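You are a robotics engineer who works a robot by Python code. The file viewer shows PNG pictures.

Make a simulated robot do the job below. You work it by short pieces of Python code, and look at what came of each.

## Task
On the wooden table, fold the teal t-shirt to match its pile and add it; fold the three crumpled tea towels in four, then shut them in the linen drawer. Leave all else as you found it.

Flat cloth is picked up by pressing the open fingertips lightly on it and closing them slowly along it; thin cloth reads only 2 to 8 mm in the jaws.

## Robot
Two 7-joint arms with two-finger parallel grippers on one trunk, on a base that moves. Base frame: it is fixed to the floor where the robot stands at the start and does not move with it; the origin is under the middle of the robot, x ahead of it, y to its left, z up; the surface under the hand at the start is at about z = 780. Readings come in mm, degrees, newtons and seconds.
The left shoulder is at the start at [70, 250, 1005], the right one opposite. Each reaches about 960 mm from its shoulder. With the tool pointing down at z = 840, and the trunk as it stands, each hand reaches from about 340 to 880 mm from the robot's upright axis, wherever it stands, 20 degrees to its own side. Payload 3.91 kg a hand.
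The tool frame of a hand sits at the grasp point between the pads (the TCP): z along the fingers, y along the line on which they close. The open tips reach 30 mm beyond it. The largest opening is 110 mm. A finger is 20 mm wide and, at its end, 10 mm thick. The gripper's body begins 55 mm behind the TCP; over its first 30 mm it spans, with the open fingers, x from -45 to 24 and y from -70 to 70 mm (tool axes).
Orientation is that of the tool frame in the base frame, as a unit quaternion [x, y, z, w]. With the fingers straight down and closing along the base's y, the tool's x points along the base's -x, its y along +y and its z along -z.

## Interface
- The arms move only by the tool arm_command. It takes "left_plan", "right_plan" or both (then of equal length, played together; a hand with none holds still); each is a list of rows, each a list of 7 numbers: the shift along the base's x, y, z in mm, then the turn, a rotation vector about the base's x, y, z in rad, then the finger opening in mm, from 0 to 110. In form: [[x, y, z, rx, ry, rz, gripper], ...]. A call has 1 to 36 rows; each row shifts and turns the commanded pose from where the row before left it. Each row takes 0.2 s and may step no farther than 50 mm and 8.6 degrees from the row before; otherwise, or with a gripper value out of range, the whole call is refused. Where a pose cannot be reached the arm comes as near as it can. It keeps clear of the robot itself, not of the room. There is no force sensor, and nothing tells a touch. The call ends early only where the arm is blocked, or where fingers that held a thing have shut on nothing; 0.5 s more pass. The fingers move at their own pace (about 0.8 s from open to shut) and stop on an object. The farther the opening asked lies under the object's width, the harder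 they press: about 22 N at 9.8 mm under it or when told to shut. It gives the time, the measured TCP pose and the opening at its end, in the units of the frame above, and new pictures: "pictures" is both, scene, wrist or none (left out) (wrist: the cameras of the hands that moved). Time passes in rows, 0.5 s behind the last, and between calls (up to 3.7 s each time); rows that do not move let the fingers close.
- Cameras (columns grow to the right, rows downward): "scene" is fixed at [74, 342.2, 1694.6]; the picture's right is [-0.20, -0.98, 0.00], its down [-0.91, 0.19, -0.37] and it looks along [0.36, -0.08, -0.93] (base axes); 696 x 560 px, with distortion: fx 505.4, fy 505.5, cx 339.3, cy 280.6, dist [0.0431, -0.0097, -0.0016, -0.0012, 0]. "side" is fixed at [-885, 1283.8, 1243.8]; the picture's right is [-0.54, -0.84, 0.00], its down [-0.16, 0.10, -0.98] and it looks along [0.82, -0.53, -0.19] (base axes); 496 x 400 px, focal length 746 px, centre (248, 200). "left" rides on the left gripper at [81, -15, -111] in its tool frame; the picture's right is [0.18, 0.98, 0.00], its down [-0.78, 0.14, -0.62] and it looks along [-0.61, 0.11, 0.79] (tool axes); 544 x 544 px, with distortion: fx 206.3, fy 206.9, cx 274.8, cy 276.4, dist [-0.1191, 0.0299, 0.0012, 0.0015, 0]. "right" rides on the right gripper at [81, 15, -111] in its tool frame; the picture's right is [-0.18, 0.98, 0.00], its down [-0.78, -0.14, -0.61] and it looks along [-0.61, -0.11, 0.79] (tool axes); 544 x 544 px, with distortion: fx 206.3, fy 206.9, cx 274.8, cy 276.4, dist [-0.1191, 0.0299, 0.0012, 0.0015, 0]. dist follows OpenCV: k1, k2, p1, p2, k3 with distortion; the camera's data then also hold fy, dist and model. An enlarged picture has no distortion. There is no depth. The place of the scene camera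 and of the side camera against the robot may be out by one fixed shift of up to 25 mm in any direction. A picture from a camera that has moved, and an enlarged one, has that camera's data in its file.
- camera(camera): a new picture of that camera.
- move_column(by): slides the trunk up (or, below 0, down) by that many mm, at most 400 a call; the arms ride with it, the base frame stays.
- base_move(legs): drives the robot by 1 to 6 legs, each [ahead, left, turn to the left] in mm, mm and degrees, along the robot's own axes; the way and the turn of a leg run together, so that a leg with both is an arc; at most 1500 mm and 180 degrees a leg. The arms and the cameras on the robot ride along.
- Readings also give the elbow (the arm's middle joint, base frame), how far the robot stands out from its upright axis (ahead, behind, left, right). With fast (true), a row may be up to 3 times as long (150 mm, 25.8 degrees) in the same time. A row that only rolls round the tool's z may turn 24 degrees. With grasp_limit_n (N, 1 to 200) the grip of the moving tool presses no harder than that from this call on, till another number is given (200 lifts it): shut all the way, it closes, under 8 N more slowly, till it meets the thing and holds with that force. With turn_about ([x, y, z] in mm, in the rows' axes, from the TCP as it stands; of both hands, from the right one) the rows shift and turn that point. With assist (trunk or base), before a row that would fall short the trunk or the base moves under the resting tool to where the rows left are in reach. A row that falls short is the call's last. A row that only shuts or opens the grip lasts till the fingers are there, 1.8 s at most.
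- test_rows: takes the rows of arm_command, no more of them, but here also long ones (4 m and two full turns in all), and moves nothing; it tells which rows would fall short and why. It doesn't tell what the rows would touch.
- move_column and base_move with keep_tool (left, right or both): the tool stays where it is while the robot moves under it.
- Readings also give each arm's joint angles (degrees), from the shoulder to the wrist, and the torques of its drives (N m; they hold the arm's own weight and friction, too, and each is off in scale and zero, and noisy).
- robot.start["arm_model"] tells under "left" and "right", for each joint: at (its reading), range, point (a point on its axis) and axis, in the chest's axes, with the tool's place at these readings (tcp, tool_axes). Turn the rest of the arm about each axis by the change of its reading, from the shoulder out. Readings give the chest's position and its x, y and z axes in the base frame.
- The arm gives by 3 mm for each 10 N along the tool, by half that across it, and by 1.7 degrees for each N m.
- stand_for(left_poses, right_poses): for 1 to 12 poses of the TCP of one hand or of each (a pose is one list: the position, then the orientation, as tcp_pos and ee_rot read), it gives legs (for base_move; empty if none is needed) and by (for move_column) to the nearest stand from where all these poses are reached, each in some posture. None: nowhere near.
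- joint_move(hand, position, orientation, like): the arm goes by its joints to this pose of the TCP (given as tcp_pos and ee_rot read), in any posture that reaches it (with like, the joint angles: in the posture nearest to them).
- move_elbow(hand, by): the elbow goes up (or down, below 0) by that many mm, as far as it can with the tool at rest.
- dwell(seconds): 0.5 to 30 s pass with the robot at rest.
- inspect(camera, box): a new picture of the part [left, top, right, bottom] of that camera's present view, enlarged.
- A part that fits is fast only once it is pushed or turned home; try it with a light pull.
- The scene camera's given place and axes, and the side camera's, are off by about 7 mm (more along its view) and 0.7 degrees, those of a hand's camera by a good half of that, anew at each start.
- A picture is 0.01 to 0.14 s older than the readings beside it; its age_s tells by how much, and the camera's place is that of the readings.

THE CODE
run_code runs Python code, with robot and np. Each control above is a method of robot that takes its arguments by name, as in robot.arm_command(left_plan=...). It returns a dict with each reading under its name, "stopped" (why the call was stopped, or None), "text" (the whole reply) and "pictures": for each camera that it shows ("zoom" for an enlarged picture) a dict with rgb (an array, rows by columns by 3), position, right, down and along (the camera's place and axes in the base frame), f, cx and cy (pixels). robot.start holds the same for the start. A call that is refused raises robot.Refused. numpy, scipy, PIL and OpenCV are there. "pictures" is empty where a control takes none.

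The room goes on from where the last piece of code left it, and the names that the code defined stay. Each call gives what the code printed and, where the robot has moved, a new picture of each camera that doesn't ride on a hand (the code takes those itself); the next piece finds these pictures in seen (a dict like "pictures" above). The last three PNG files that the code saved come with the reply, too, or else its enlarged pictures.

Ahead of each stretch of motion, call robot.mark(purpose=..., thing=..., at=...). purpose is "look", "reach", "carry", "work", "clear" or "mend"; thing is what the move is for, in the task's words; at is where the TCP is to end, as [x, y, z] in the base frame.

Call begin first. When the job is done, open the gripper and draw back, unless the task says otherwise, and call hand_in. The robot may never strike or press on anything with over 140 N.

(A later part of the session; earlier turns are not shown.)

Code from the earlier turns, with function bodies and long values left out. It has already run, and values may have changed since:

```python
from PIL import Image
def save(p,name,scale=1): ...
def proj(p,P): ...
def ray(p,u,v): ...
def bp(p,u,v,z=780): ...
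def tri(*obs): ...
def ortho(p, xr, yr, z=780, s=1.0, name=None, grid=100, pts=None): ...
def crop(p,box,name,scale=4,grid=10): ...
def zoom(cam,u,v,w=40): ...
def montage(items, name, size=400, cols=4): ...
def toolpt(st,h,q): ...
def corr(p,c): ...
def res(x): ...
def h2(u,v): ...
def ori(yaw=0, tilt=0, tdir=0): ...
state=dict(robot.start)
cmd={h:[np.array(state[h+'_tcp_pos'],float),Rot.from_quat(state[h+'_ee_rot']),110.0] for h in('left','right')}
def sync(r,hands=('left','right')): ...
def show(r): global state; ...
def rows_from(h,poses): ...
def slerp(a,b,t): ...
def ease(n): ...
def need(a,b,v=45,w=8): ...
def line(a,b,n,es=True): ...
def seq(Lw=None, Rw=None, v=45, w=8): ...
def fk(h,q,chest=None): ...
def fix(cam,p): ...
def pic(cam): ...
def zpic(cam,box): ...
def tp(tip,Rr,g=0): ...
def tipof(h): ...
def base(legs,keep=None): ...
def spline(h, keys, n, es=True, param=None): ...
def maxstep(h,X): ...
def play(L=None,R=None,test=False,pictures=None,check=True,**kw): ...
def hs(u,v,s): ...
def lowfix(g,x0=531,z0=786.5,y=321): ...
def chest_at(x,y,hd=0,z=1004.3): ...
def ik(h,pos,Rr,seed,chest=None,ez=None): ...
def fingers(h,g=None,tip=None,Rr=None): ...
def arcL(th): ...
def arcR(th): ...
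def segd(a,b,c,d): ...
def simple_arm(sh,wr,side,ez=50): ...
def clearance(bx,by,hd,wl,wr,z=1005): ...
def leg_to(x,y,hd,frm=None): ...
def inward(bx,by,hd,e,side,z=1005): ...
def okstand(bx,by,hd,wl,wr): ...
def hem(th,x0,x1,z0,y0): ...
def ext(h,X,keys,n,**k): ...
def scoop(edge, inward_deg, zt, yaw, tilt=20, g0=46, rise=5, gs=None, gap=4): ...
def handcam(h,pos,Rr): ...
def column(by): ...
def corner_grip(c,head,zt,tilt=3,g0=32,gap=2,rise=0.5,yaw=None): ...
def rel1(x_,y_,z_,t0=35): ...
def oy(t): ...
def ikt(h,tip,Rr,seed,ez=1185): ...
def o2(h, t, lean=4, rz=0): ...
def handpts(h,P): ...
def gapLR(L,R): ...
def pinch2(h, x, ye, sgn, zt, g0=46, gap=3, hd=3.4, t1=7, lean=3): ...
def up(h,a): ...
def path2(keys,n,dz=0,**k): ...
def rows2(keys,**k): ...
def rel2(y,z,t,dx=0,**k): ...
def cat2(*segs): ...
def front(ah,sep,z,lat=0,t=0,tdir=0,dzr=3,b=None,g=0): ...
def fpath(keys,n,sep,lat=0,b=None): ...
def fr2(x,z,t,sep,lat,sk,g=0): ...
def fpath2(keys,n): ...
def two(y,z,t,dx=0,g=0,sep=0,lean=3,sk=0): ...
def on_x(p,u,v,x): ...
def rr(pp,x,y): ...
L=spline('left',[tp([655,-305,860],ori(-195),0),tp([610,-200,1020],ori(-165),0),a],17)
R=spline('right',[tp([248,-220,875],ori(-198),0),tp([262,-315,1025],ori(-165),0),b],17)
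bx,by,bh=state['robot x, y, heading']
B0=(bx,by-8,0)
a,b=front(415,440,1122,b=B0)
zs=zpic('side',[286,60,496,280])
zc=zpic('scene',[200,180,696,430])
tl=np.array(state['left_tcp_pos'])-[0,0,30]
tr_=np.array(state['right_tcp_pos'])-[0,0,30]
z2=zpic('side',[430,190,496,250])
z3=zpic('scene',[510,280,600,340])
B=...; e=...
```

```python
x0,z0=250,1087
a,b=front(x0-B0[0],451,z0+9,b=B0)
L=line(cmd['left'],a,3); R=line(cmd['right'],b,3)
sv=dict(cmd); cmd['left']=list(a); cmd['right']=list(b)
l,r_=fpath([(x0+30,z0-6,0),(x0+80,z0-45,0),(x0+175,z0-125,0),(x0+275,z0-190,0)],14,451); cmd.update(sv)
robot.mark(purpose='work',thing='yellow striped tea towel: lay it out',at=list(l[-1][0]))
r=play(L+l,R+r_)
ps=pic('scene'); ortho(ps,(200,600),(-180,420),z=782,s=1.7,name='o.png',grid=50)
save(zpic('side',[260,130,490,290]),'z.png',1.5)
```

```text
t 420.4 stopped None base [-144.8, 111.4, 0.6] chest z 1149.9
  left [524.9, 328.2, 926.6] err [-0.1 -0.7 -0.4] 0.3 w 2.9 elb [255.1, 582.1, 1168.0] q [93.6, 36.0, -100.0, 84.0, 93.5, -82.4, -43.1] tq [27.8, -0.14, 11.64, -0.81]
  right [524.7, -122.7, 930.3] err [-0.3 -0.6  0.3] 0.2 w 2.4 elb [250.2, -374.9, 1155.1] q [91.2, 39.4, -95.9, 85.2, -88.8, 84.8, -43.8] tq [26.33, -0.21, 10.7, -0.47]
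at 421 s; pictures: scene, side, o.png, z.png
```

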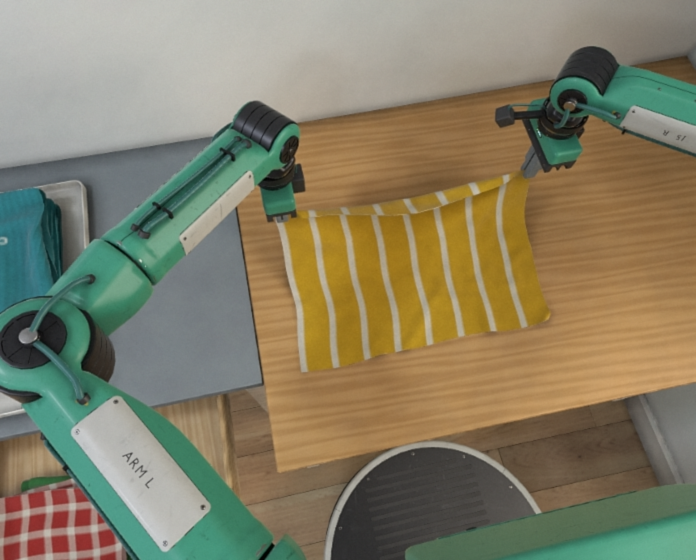

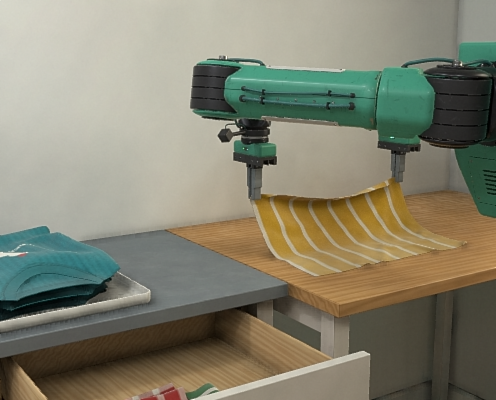

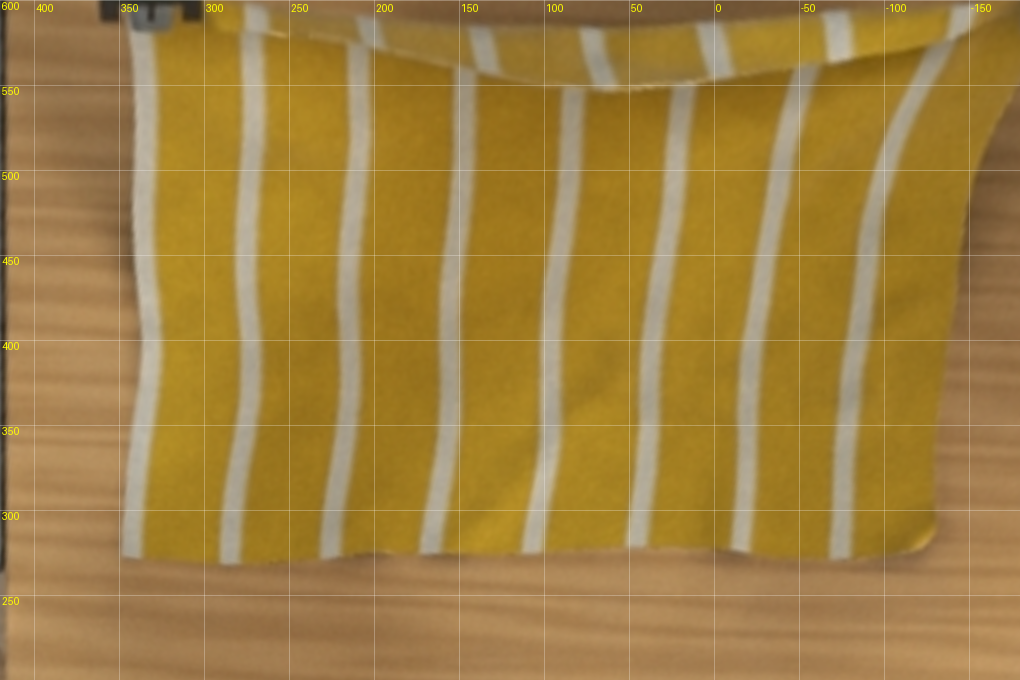

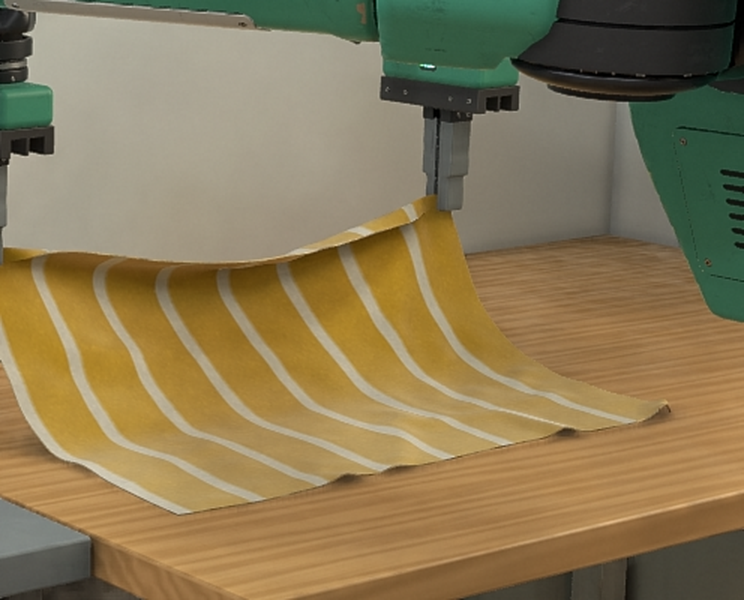

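```python
L,R=fpath2([(480,901,4,453,1,-1),(430,902,10,455,3,-3),(368,878,20,457,5,-5),(321,835,29,457,6,-6)],11)
robot.mark(purpose='work',thing='yellow striped tea towel: first fold',at=list(L[-1][0]))
r=play(L,R)
ps=pic('scene'); ortho(ps,(200,550),(-180,420),z=782,s=1.7,name='o.png',grid=50)
save(zpic('side',[260,150,490,290]),'z.png',1.5)
```

```text
t 423.4 stopped None base [-144.8, 111.4, 0.6] chest z 1147.2
  left [305.8, 336.8, 861.0] err [-0.7 -1.1 -0.2] 0.2 w 2.9 elb [150.1, 689.0, 1124.9] q [86.2, 57.4, -110.8, 138.3, 40.1, -74.5, 1.1] tq [16.87, 0.58, 8.33, 2.13]
  right [300.3, -119.6, 864.3] err [-0.2 -0.5  0.1] 0.2 w 2.4 elb [142.1, -475.1, 1112.0] q [82.0, 60.2, -106.1, 139.9, -140.3, 76.6, -0.5] tq [14.33, 1.2, 7.31, 3.26]
at 424 s; pictures: scene, side, o.png, z.png
```

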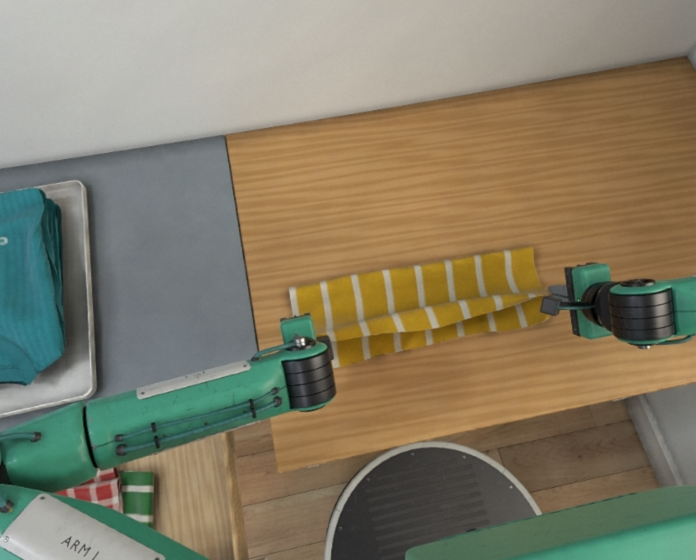

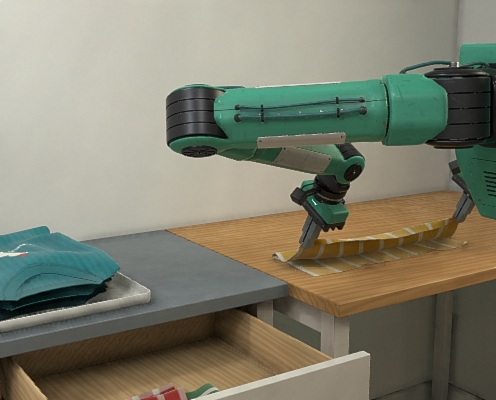

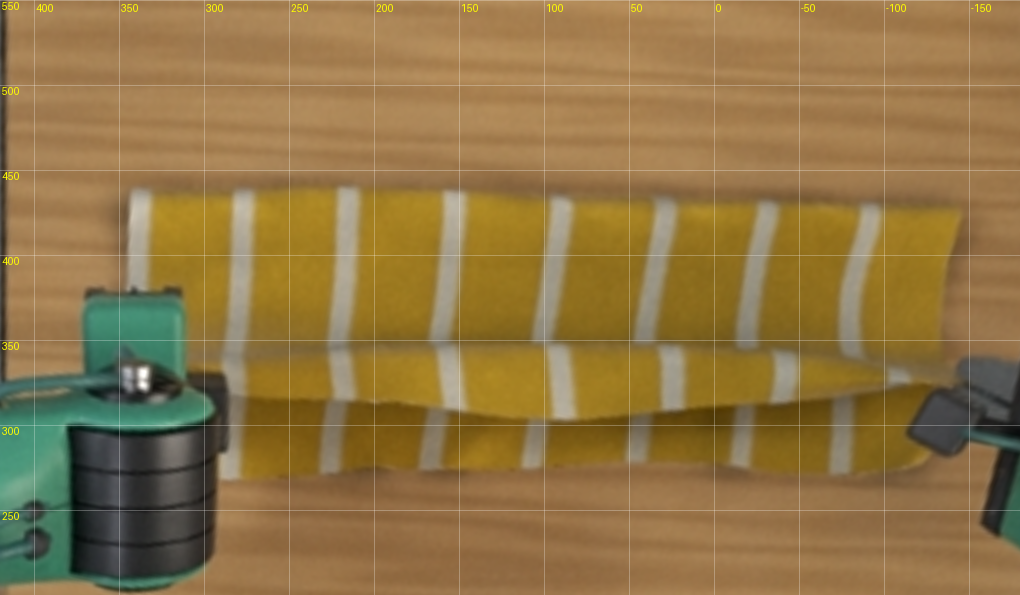

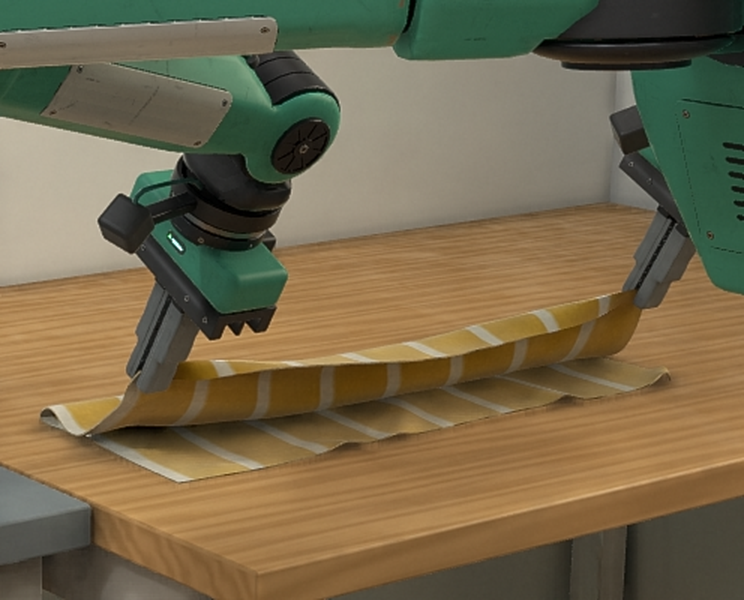

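```python
pr=pic('right'); pl=pic('left')
zr=zpic('right',[170,130,390,350]); save(zr,'zr.png',1.4)
ortho(pr,(240,470),(-170,0),z=783,s=3.5,name='or.png',grid=20,pts=fingers('right'))
z2=zpic('side',[410,200,480,256]); save(z2,'z.png',1.4)
print(proj(z2,np.array([315,-119,838.]))*1.4,proj(z2,np.array([424,-140,783.]))*1.4,proj(z2,np.array([273,-130,783.]))*1.4)
```

```text
[461.854 182.018] [179.629 302.484] [615.167 430.14 ]
at 424 s; pictures: zr.png, or.png, z.png
```

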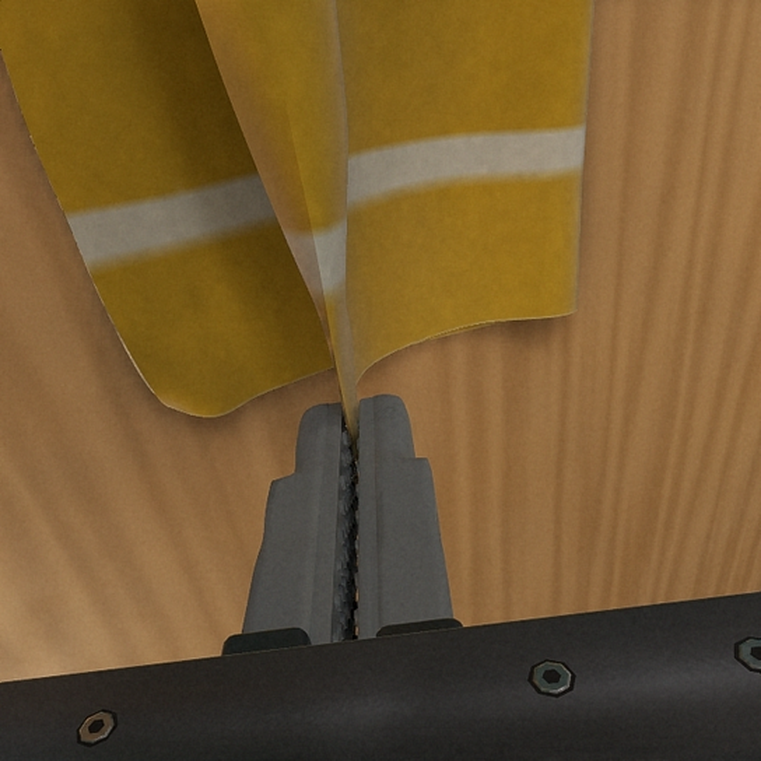

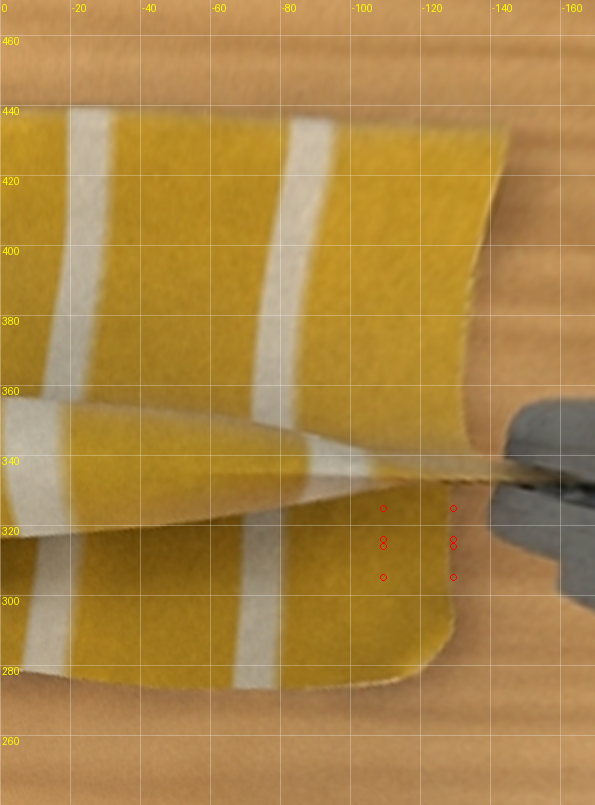

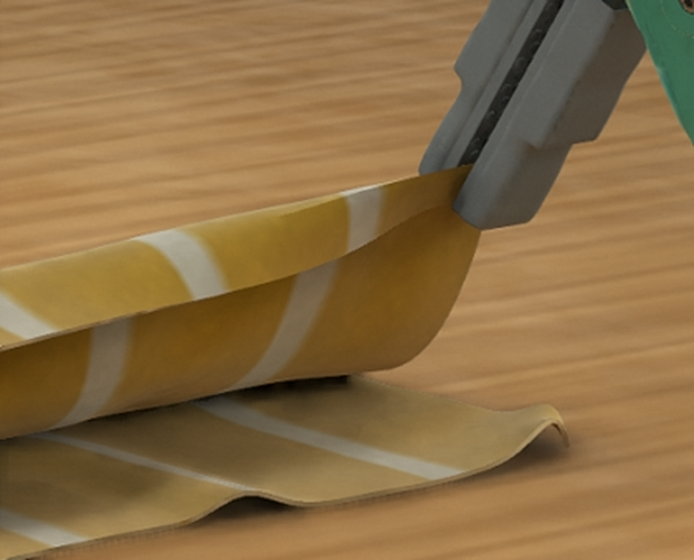

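```python
K=[fr2(306,820,28,458,6,-7),fr2(295,803,27,458,6,-8),fr2(292,790,26,458,6,-8)]
for a_,b_,c_,g in((0,2,1,14),(3,5,3,26),(18,6,9,28),(31,11,15,28),(33,34,21,30)):
    K.append(fr2(292-a_,790+b_,26-c_,458,6,-8,g))
robot.mark(purpose='work',thing='yellow striped tea towel: lay the edge down and let go',at=list(K[-1][0][0]))
r=play([k[0] for k in K],[k[1] for k in K])
ps=pic('scene'); ortho(ps,(200,550),(-180,420),z=782,s=1.7,name='o.png',grid=50)
save(zpic('side',[260,150,490,290]),'z.png',1.5)
Image.fromarray(np.hstack([zpic('left',[150,130,420,400])['rgb'],zpic('right',[150,110,420,380])['rgb']])).save('lr.png')
```

```text
t 425.8 stopped None base [-144.8, 111.4, 0.6] chest z 1148.4
  left [256.3, 337.8, 854.0] err [-0.1 -0.6  0.1] 0.2 w 30.5 elb [154.1, 687.0, 1138.8] q [89.2, 56.7, -109.7, 135.1, 69.8, -75.3, -8.9] tq [17.85, 0.36, 9.12, 1.53]
  right [247.9, -120.5, 857.0] err [-0.5 -0.9  0.1] 0.3 w 30.5 elb [144.9, -473.9, 1124.1] q [84.9, 59.9, -105.0, 137.4, -111.6, 77.9, -8.9] tq [14.29, 1.94, 7.38, 2.43]
at 426 s; pictures: scene, side, o.png, z.png, lr.png
```

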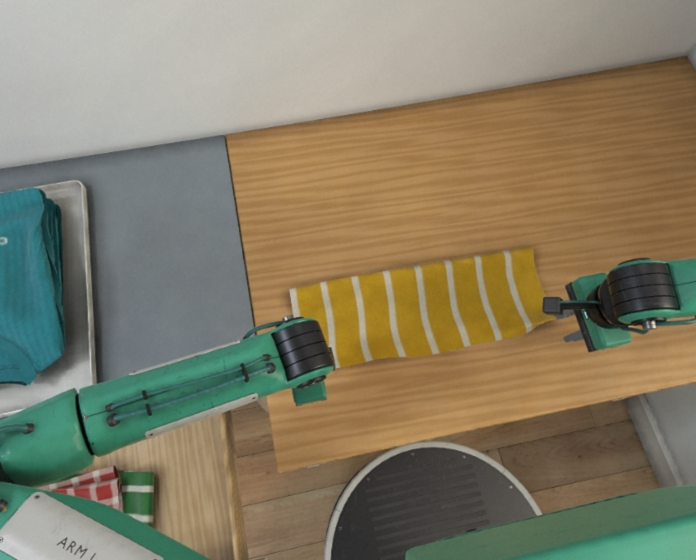

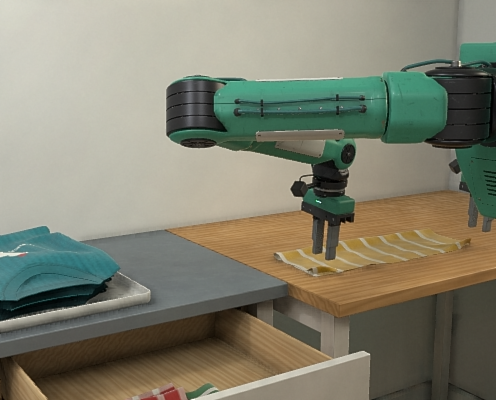

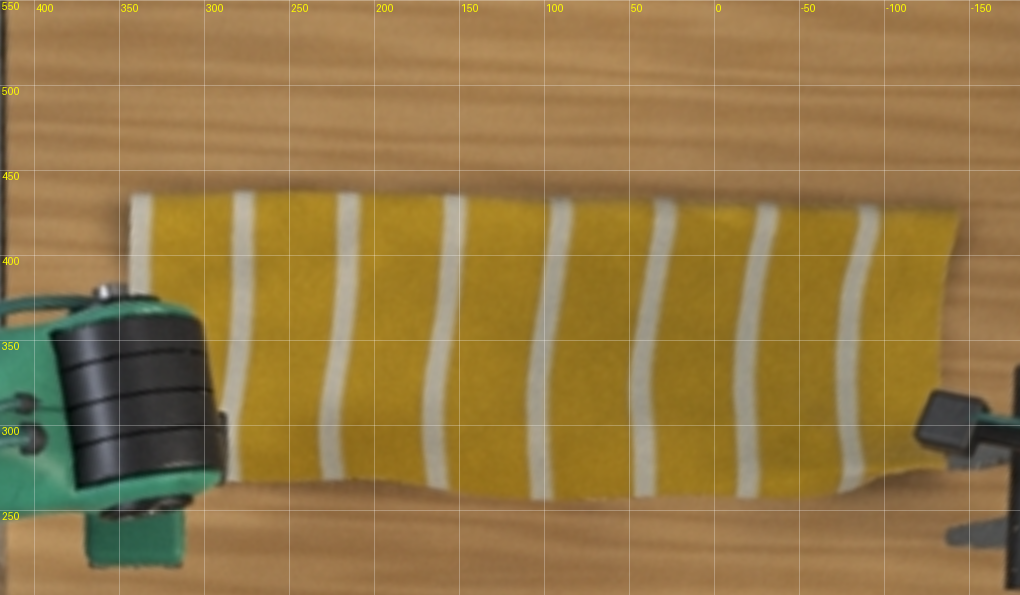

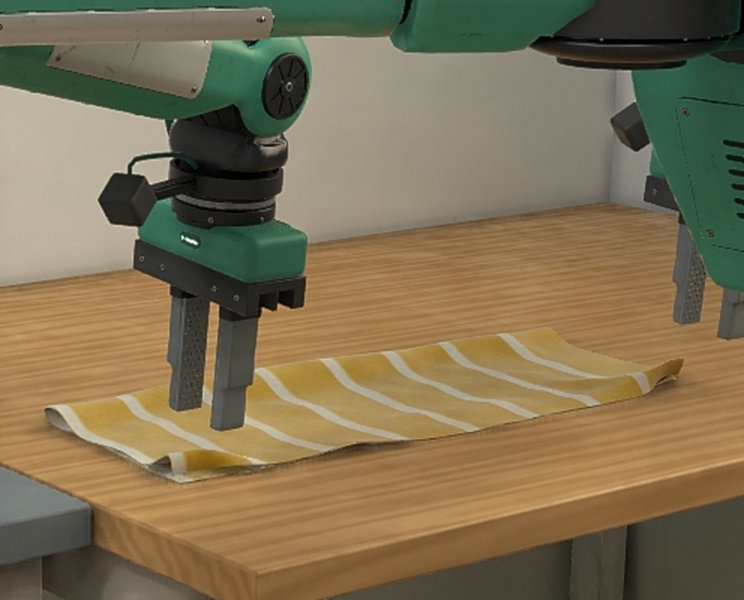

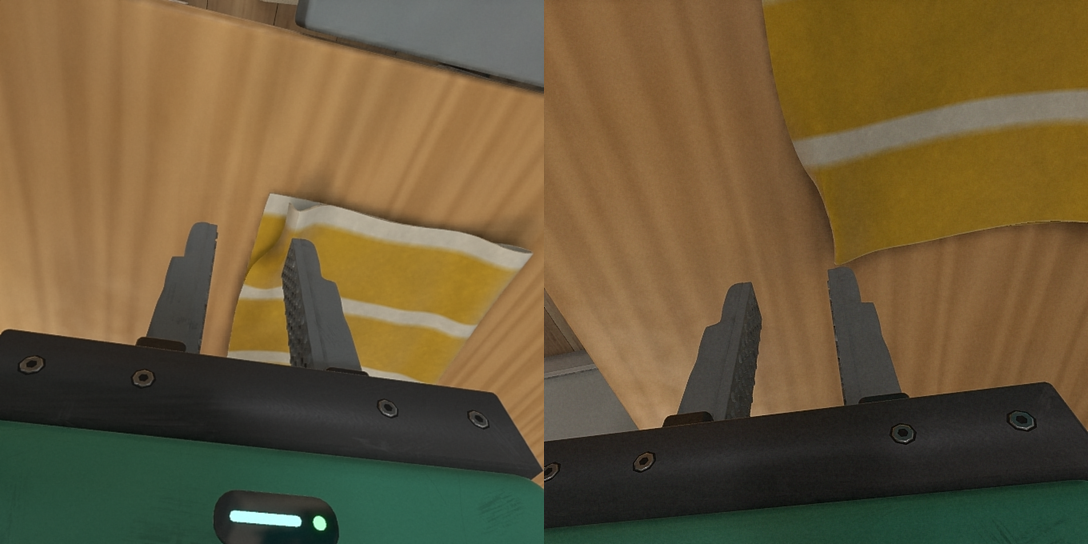

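```python
aL,cL=pinch2('left',424,343,-1,776.3,g0=50,hd=3.2); aR,cR=pinch2('right',290,347,-1,779.8,g0=50,hd=3.2)
L=spline('left',[tp([330,334,850],ori(-120),38),aL(50,42)],14); L+= [L[-1]]*3
R=spline('right',[tp([262,0,862],ori(-55),38),tp([268,180,855],ori(-12),46),aR(50,42)],17)
print(gapLR(L,R),maxstep('left',L),maxstep('right',R))
assert min(gapLR(L,R))>45
robot.mark(purpose='reach',thing='yellow striped tea towel (both corners of one end)',at=list(aL(50)[0]))
r=play(L,R)
pl=pic('left'); pr=pic('right')
ortho(pl,(360,480),(250,380),z=783,s=4.5,name='ol.png',grid=20,pts=fingers('left')); ortho(pr,(230,350),(250,380),z=783,s=4.5,name='or.png',grid=20,pts=fingers('right'))
save(zpic('side',[265,205,365,285]),'z.png')
```

```text
[304, 284, 267, 252, 233, 202, 176, 153, 136, 107, 80, 64, 61, 65, 60, 57, 53] (np.float64(20.2), np.float64(7.0)) (np.float64(38.9), np.float64(6.6))
t 429.7 stopped None base [-144.8, 111.4, 0.6] chest z 1144.3
  left [425.8, 322.1, 848.8] err [ 0.2 -0.5 -0.7] 0.3 w 49.4 elb [226.9, 620.0, 1145.8] q [91.4, 42.7, -107.4, 101.0, 91.9, -72.9, -123.1] tq [25.08, -1.08, 11.48, -0.33]
  right [288.1, 326.7, 852.8] err [-0.3  0.1 -0.2] 0.3 w 49.4 elb [308.9, -26.0, 1116.1] q [86.4, -13.1, -101.6, 84.4, -95.0, 82.5, -80.9] tq [22.05, -0.33, 10.17, 0.86]
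at 430 s; pictures: scene, side, ol.png, or.png, z.png
```

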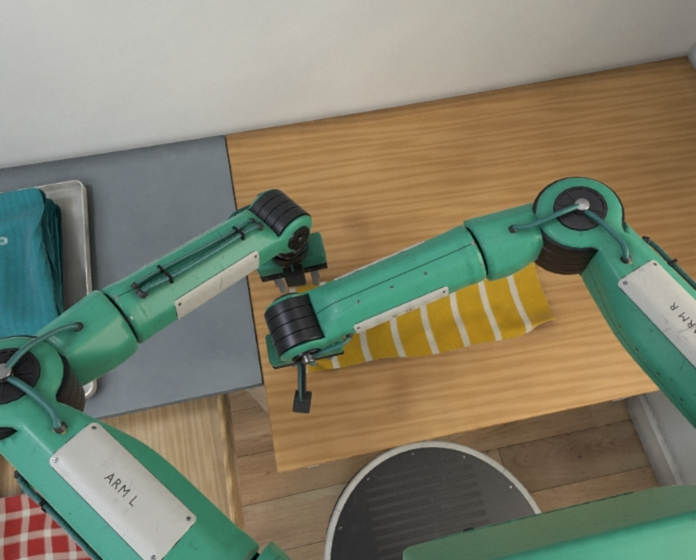

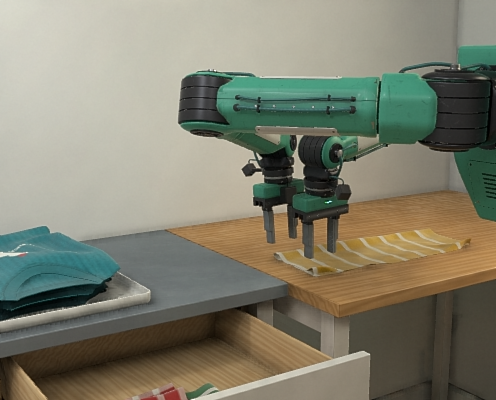

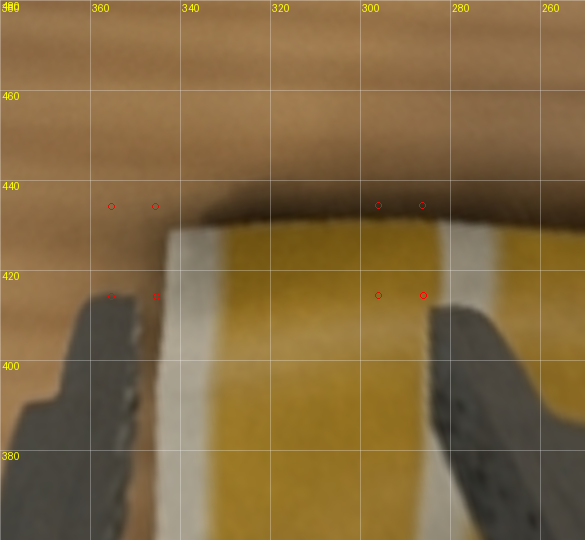

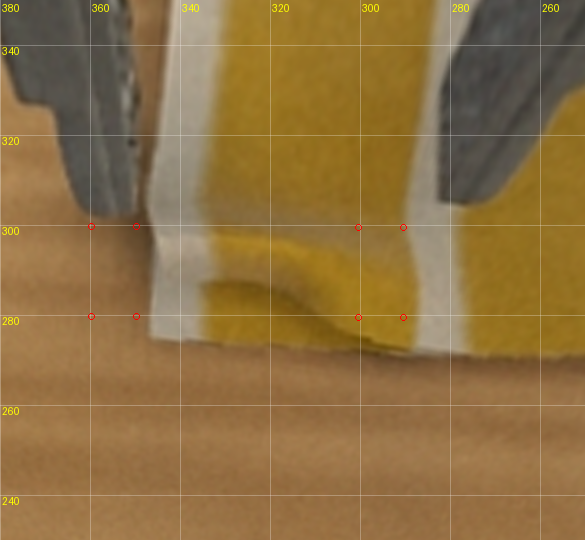

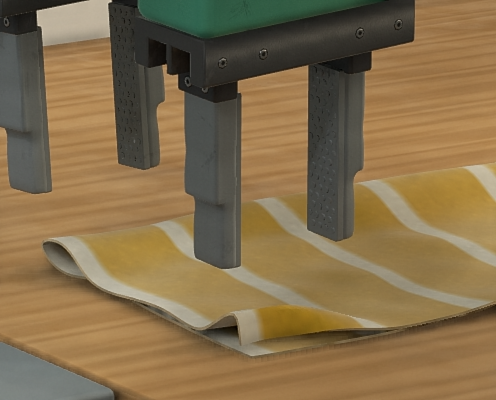

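```python
aL,cL=pinch2('left',421,342.5,-1,776.2,g0=50,hd=3.0); aR,cR=pinch2('right',297,346,-1,779.7,g0=50,hd=3.0)
L=line(cmd['left'],aL(50,7),3)+[aL(50,2),aL(50)]; R=line(cmd['right'],aR(50,7),3)+[aR(50,2),aR(50)]
r=play(L+cL,R+cR)
ims=[zpic('left',[180,150,380,350])['rgb'],zpic('right',[180,150,380,350])['rgb']]
Image.fromarray(np.hstack(ims)).save('lr.png'); save(zpic('side',[265,205,365,285]),'z.png')
```

```text
t 432.6 stopped None base [-144.8, 111.3, 0.6] chest z 1144.5
  left [422.6, 309.0, 809.6] err [0.  0.8 2.4] 0.5 w 2.9 elb [229.0, 617.0, 1118.9] q [86.3, 42.1, -106.6, 99.6, 89.9, -67.6, -123.5] tq [19.88, -1.67, 9.06, 1.1]
  right [295.2, 312.9, 814.0] err [-0.2  1.2  3.3] 0.2 w 4.8 elb [307.1, -23.1, 1099.0] q [84.0, -13.7, -105.4, 81.5, -96.0, 82.6, -82.4] tq [19.5, -1.51, 6.56, -0.76]
at 433 s; pictures: scene, side, lr.png, z.png
```

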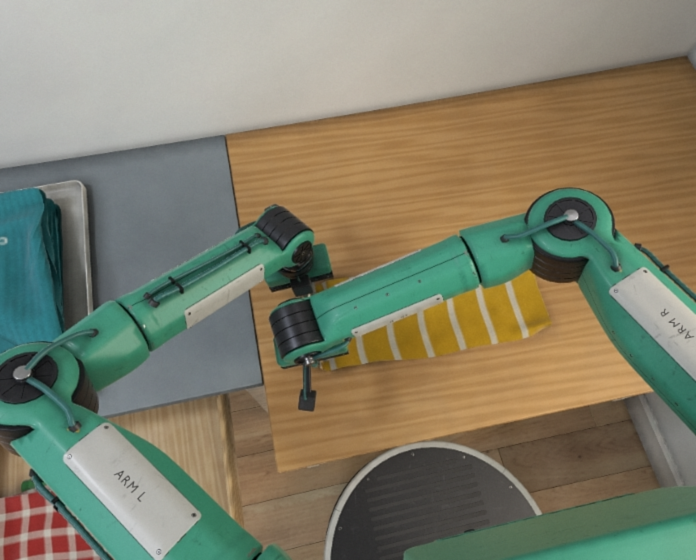

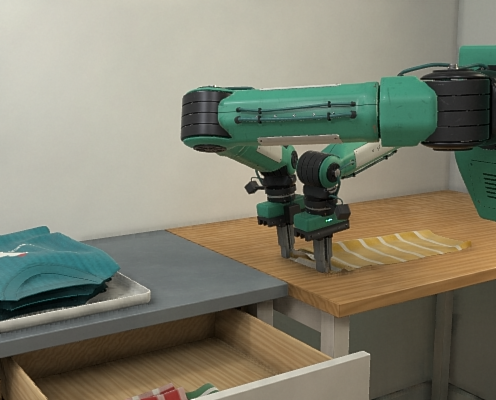

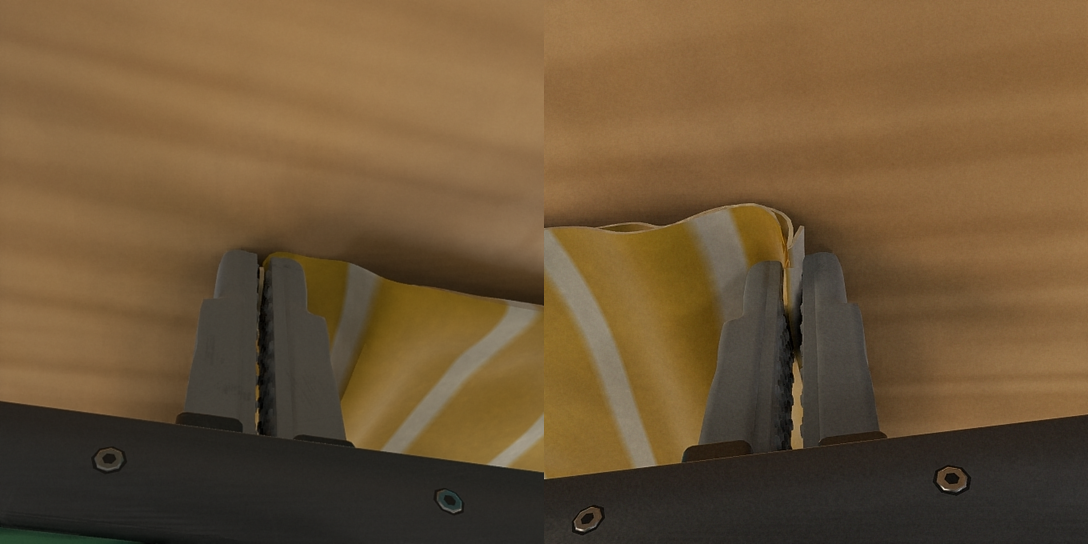

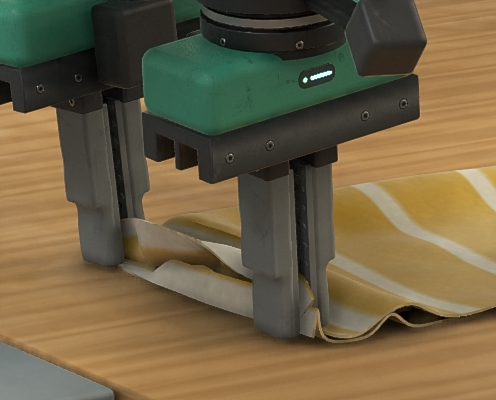

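```python
XL,XR=421,297
a,b=two(296,828,-7)
robot.mark(purpose='work',thing='yellow striped tea towel: second fold',at=list(a[0]))
r=play(line(cmd['left'],a,4),line(cmd['right'],b,4))
ims=[zpic('left',[150,120,410,380])['rgb'],zpic('right',[150,120,410,380])['rgb']]
Image.fromarray(np.hstack(ims)).save('lr.png'); save(zpic('side',[260,195,370,285]),'z.png',1.4)
```

```text
t 434.4 stopped None base [-144.8, 111.4, 0.6] chest z 1144.5
  left [422.6, 298.8, 856.4] err [ 0.  -0.9 -1.3] 0.1 w 2.6 elb [229.0, 618.1, 1141.9] q [90.5, 42.2, -105.2, 101.8, 93.5, -71.0, -122.3] tq [24.93, 0.06, 11.43, -0.01]
  right [295.7, 299.7, 860.9] err [0.3 0.  0.2] 0.3 w 3.8 elb [314.1, -39.9, 1126.9] q [88.1, -11.1, -102.0, 86.2, -93.1, 85.7, -81.4] tq [22.12, -1.27, 10.58, 0.34]
at 434 s; pictures: scene, side, lr.png, z.png
```

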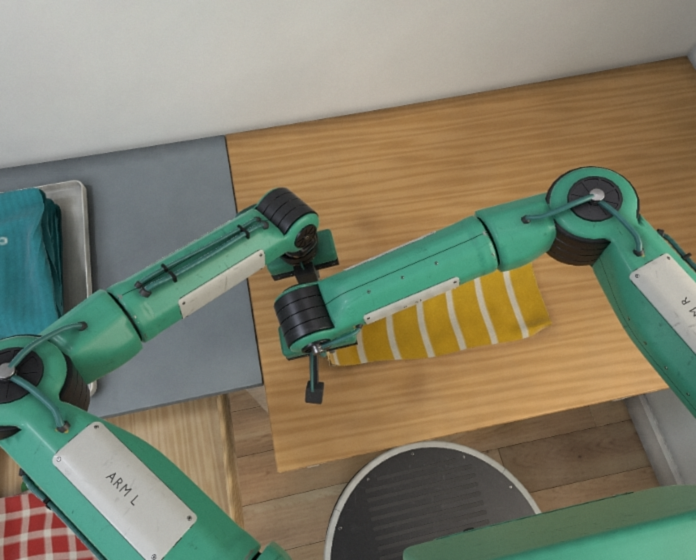

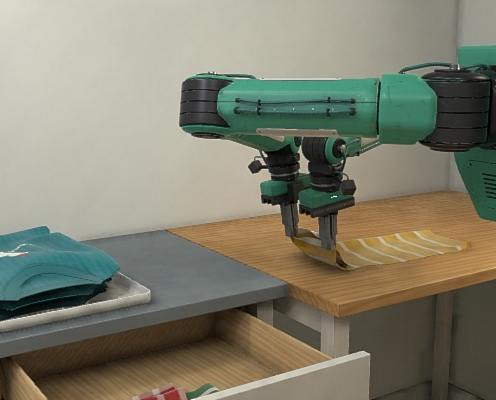

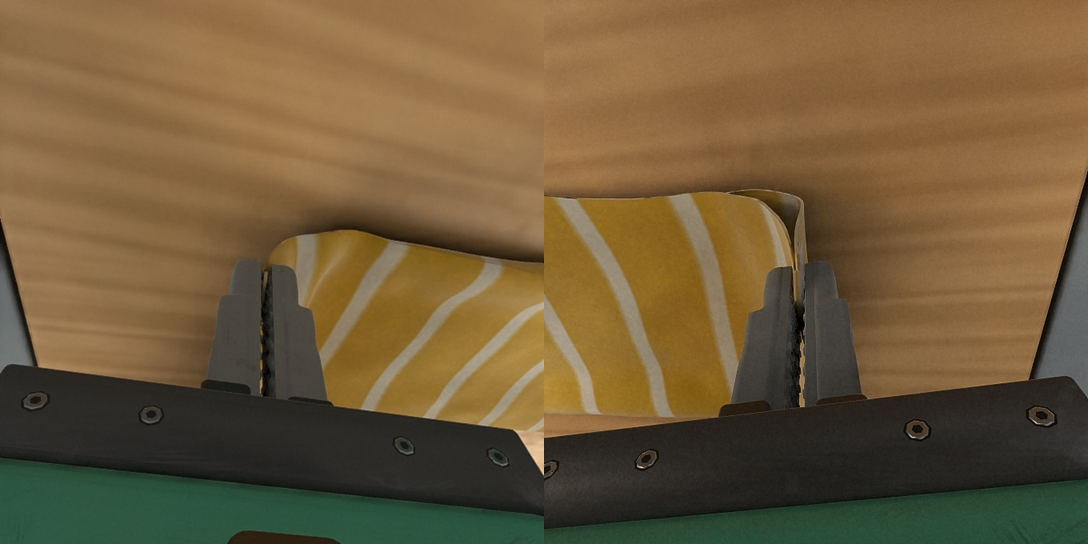

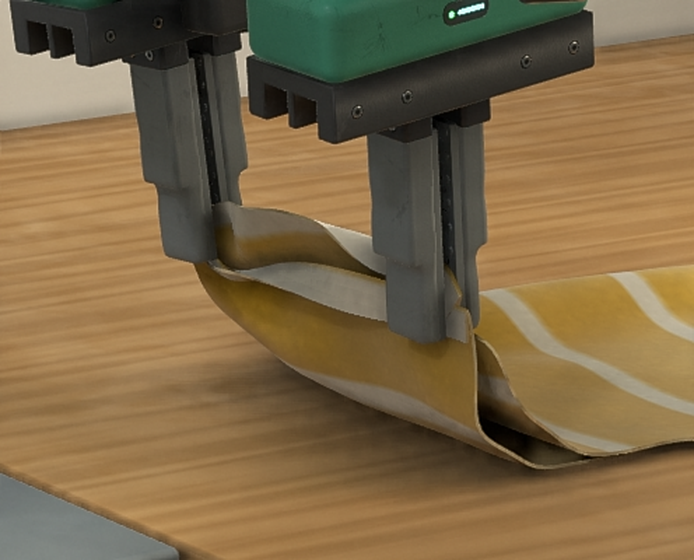

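```python
L,R=path2([(232,905,-4,0),(145,962,0,-1)],8)
robot.mark(purpose='work',thing='yellow striped tea towel: second fold',at=list(two(-90,828,15,-4)[0][0]))
play(L,R)
base([[0,-70,0]])
L,R=path2([(-2,932,6,-2),(-61,875,12,-3),(-88,828,15,-4)],9)
r=play(L,R)
pl=pic('left'); pr=pic('right')
ortho(pl,(240,470),(-180,150),z=784,s=2.6,name='ol.png',grid=20,pts=fingers('left')); ortho(pr,(240,470),(-180,150),z=784,s=2.6,name='or.png',grid=20,pts=fingers('right'))
save(zpic('side',[360,180,490,280]),'z.png',1.4)
```

```text
t 436.5 stopped None base [-144.8, 111.4, 0.6] chest z 1147.5
  left [422.2, 143.7, 991.5] err [ 0.6 -1.3 -0.5] 0.2 w 2.6 elb [295.0, 488.1, 1217.9] q [101.1, 20.9, -99.0, 94.8, 102.6, -85.2, -108.0] tq [27.36, 0.42, 11.47, -1.04]
  right [294.6, 144.4, 995.3] err [ 0.2 -0.6  0.3] 0.2 w 3.8 elb [314.0, -224.0, 1198.8] q [97.6, 15.5, -91.3, 113.8, -86.3, 88.4, -81.3] tq [21.48, 0.01, 10.23, -1.57]
t 438.1 stopped None base [-145.9, 42.8, 0.4] chest z 1147.4
  left [422.6, 76.8, 991.5] err [0. 0. 0.] 0.0 w 2.6 elb [296.0, 420.9, 1218.0] q [101.1, 20.9, -99.0, 94.9, 102.6, -85.1, -108.0] tq [27.46, 0.49, 11.45, -1.15]
  right [294.7, 78.2, 995.3] err [0. 0. 0.] 0.0 w 3.8 elb [314.9, -291.0, 1199.2] q [97.6, 15.4, -91.2, 113.8, -86.3, 88.4, -81.1] tq [22.34, 0.76, 10.15, -1.58]
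t 441.0 stopped None base [-145.9, 42.9, 0.4] chest z 1148.0
  left [418.6, -96.4, 857.5] err [ 0.1 -0.6  0.6] 0.3 w 2.6 elb [309.9, 194.0, 1145.0] q [90.5, -12.2, -108.5, 64.2, 97.7, -88.7, -105.5] tq [27.99, 0.06, 9.81, -1.19]
  right [291.7, -97.1, 859.8] err [ 0.2 -1.3 -0.1] 0.2 w 3.8 elb [195.1, -500.9, 1102.1] q [80.8, 50.6, -98.1, 128.7, -105.0, 66.7, -100.2] tq [17.83, 1.67, 9.0, 2.11]
at 441 s; pictures: scene, side, ol.png, or.png, z.png
```

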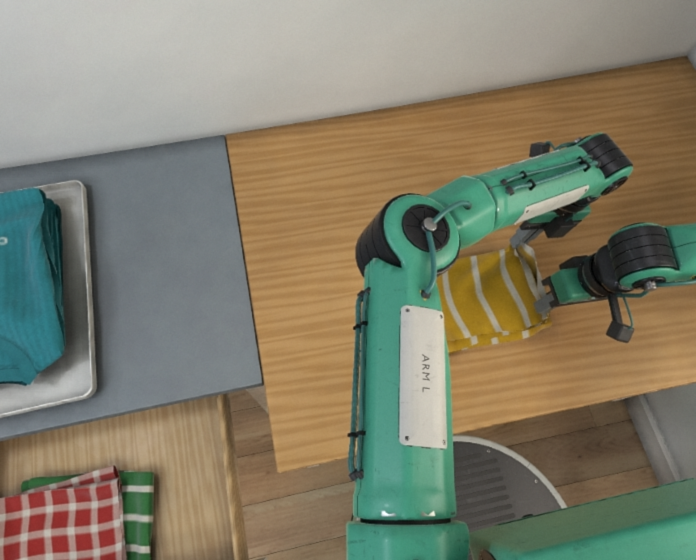

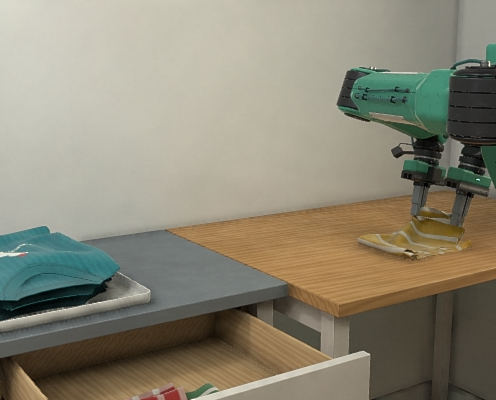

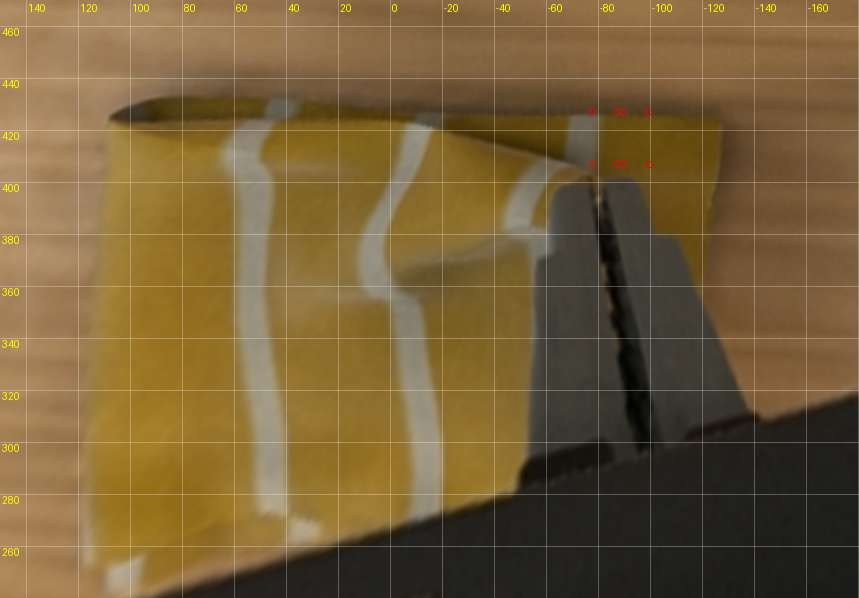

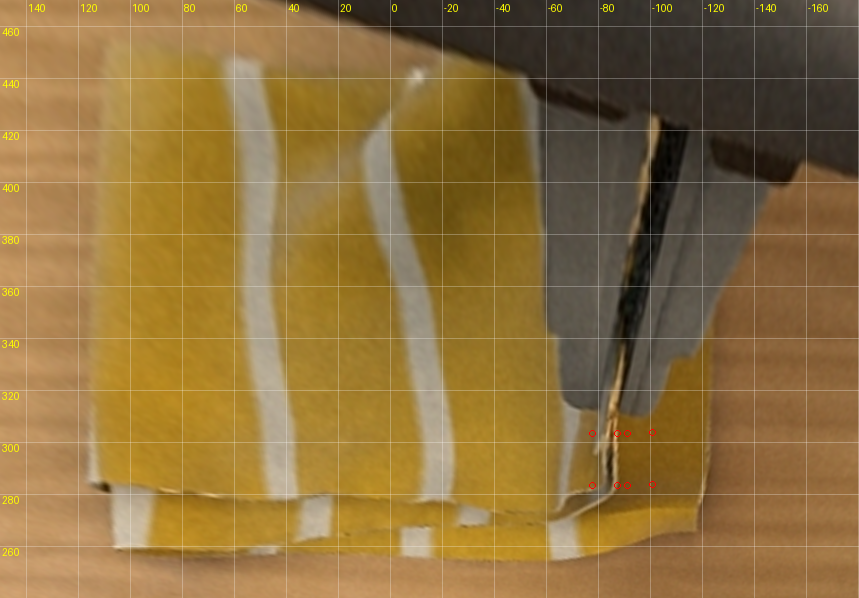

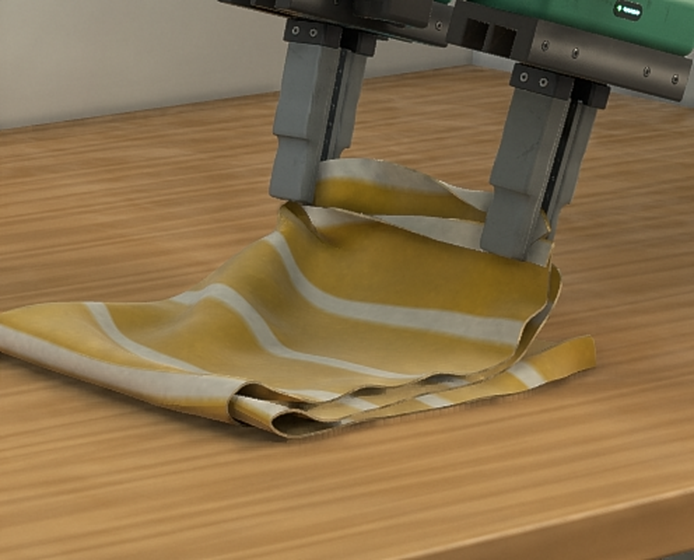

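```python
L,R=rows2([(-96,817,19,-3),(-103,804,23,-2),(-106,793,25,-2)])
l2,r2=rows2([(-106-a_,793+b_,25-c_,-2,g) for a_,b_,c_,g in((0,2,1,14),(4,5,4,26),(19,6,10,28),(33,10,15,28),(36,34,20,30))]); L+=l2; R+=r2
robot.mark(purpose='work',thing='yellow striped tea towel: lay the edge down and let go',at=list(L[-1][0]))
r=play(L,R)
pl=pic('left'); pr=pic('right')
ortho(pl,(240,470),(-180,150),z=788,s=2.6,name='ol.png',grid=20); ortho(pr,(240,470),(-180,150),z=788,s=2.6,name='or.png',grid=20)
save(zpic('side',[350,180,490,280]),'z.png',1.4)
```

```text
t 443.4 stopped None base [-145.9, 42.9, 0.4] chest z 1147.8
  left [420.4, -144.8, 857.6] err [-0.2 -0.2  0.8] 0.3 w 29.8 elb [307.0, 181.0, 1134.0] q [88.7, -13.9, -105.1, 61.0, 97.5, -81.8, -106.3] tq [27.18, -0.09, 9.4, -0.4]
  right [293.2, -145.3, 859.9] err [-0.2 -0.7  0.1] 0.4 w 30.0 elb [183.1, -512.0, 1112.0] q [82.7, 53.0, -99.2, 129.1, -105.3, 75.9, -101.5] tq [16.31, 1.34, 8.8, 1.71]
at 443 s; pictures: scene, side, ol.png, or.png, z.png
```

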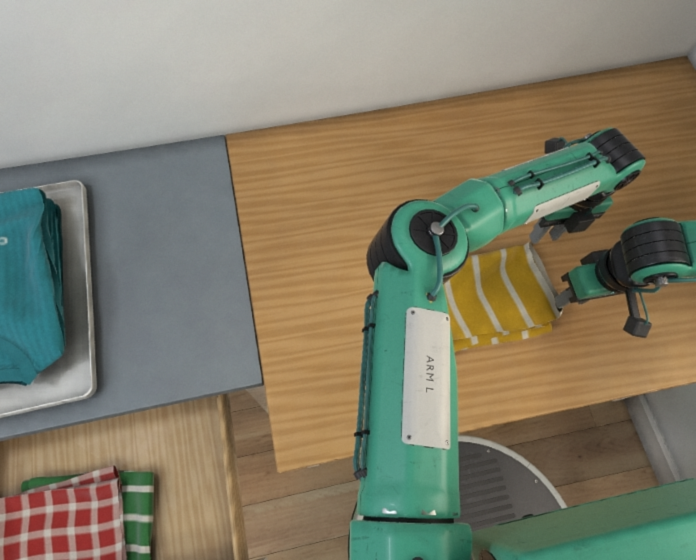

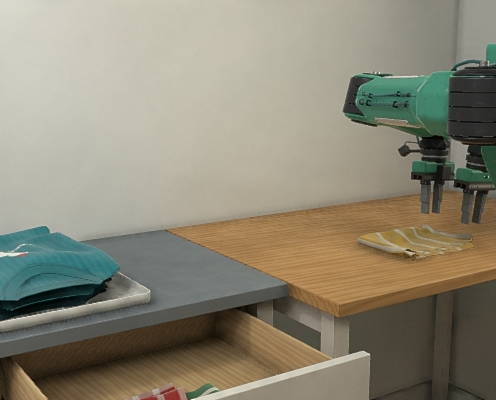

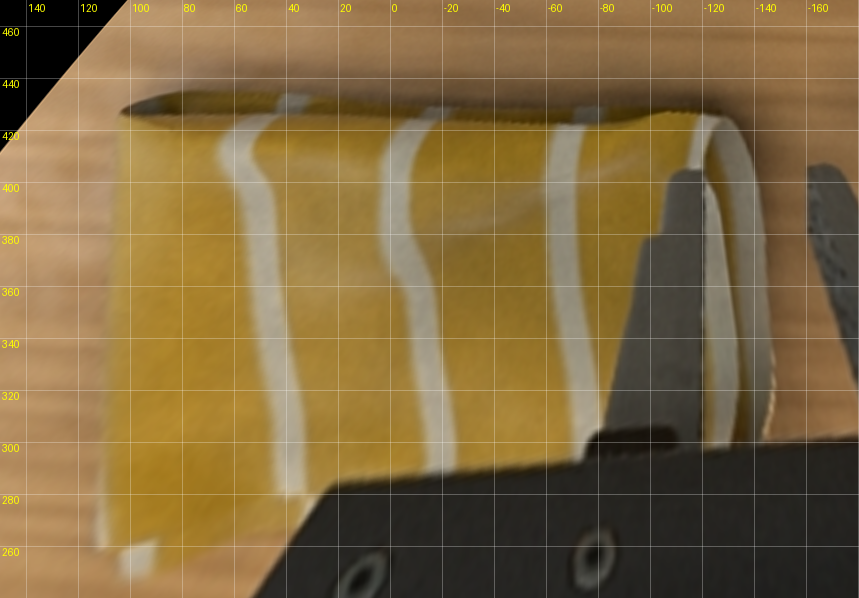

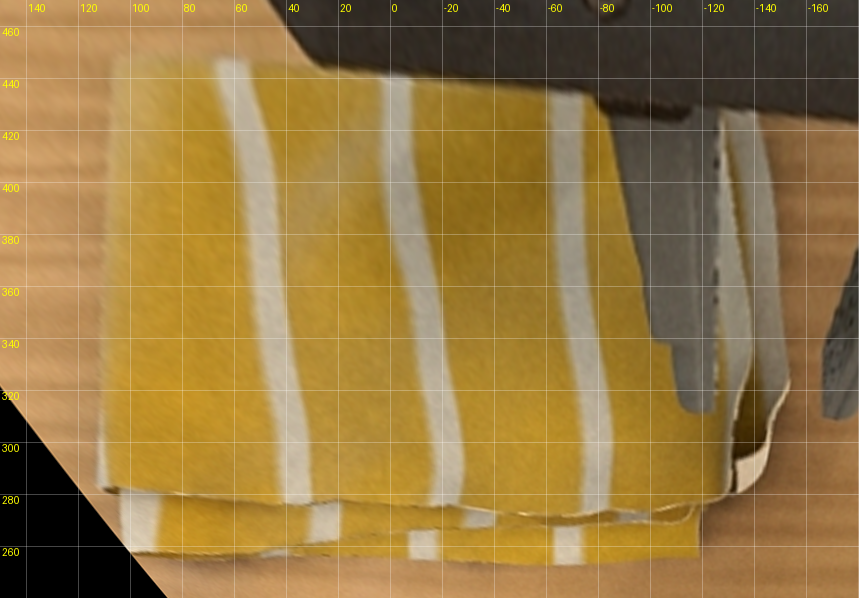

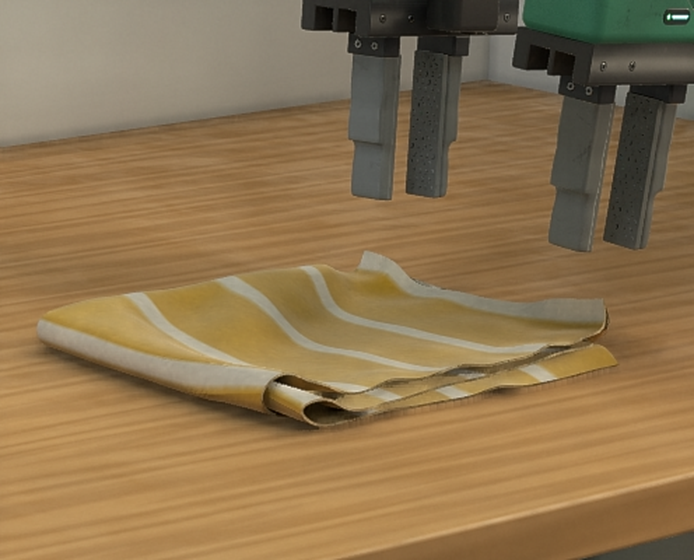

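```python
aL,cL=pinch2('left',418,98,-1,776.3,g0=54,hd=6,t1=13,lean=3); aR,cR=pinch2('right',290,98,-1,779.8,g0=54,hd=6,t1=13,lean=3)
m=two(-60,852,0,-3,42)
L=spline('left',[m[0],aL(54,50)],9); R=spline('right',[m[1],aR(54,50)],9); print(gapLR(L,R))
robot.mark(purpose='reach',thing='folded yellow tea towel',at=list(aL(54)[0]))
r=play(L,R)
pr=pic('right'); pl=pic('left')
ortho(pr,(230,370),(10,140),z=788,s=4,name='or.png',grid=20,pts=fingers('right')); ortho(pl,(340,480),(10,140),z=788,s=4,name='ol.png',grid=20,pts=fingers('left'))
```

```text
[42, 42, 43, 43, 44, 44, 45, 46, 46]
t 446.5 stopped None base [-145.9, 43.0, 0.4] chest z 1146.2
  left [418.9, 76.6, 858.6] err [-0.7 -0.3 -0.4] 0.1 w 53.5 elb [298.9, 430.0, 1144.0] q [90.4, 22.2, -104.8, 95.4, 93.4, -71.1, -108.5] tq [27.4, -0.4, 11.23, 0.01]
  right [288.1, 76.2, 861.8] err [-0.3 -0.7 -0.7] 0.2 w 52.8 elb [320.1, -270.2, 1104.9] q [84.4, 12.4, -99.1, 111.2, -101.1, 88.3, -79.4] tq [21.6, -0.17, 9.85, 1.46]
at 446 s; pictures: scene, side, or.png, ol.png
```

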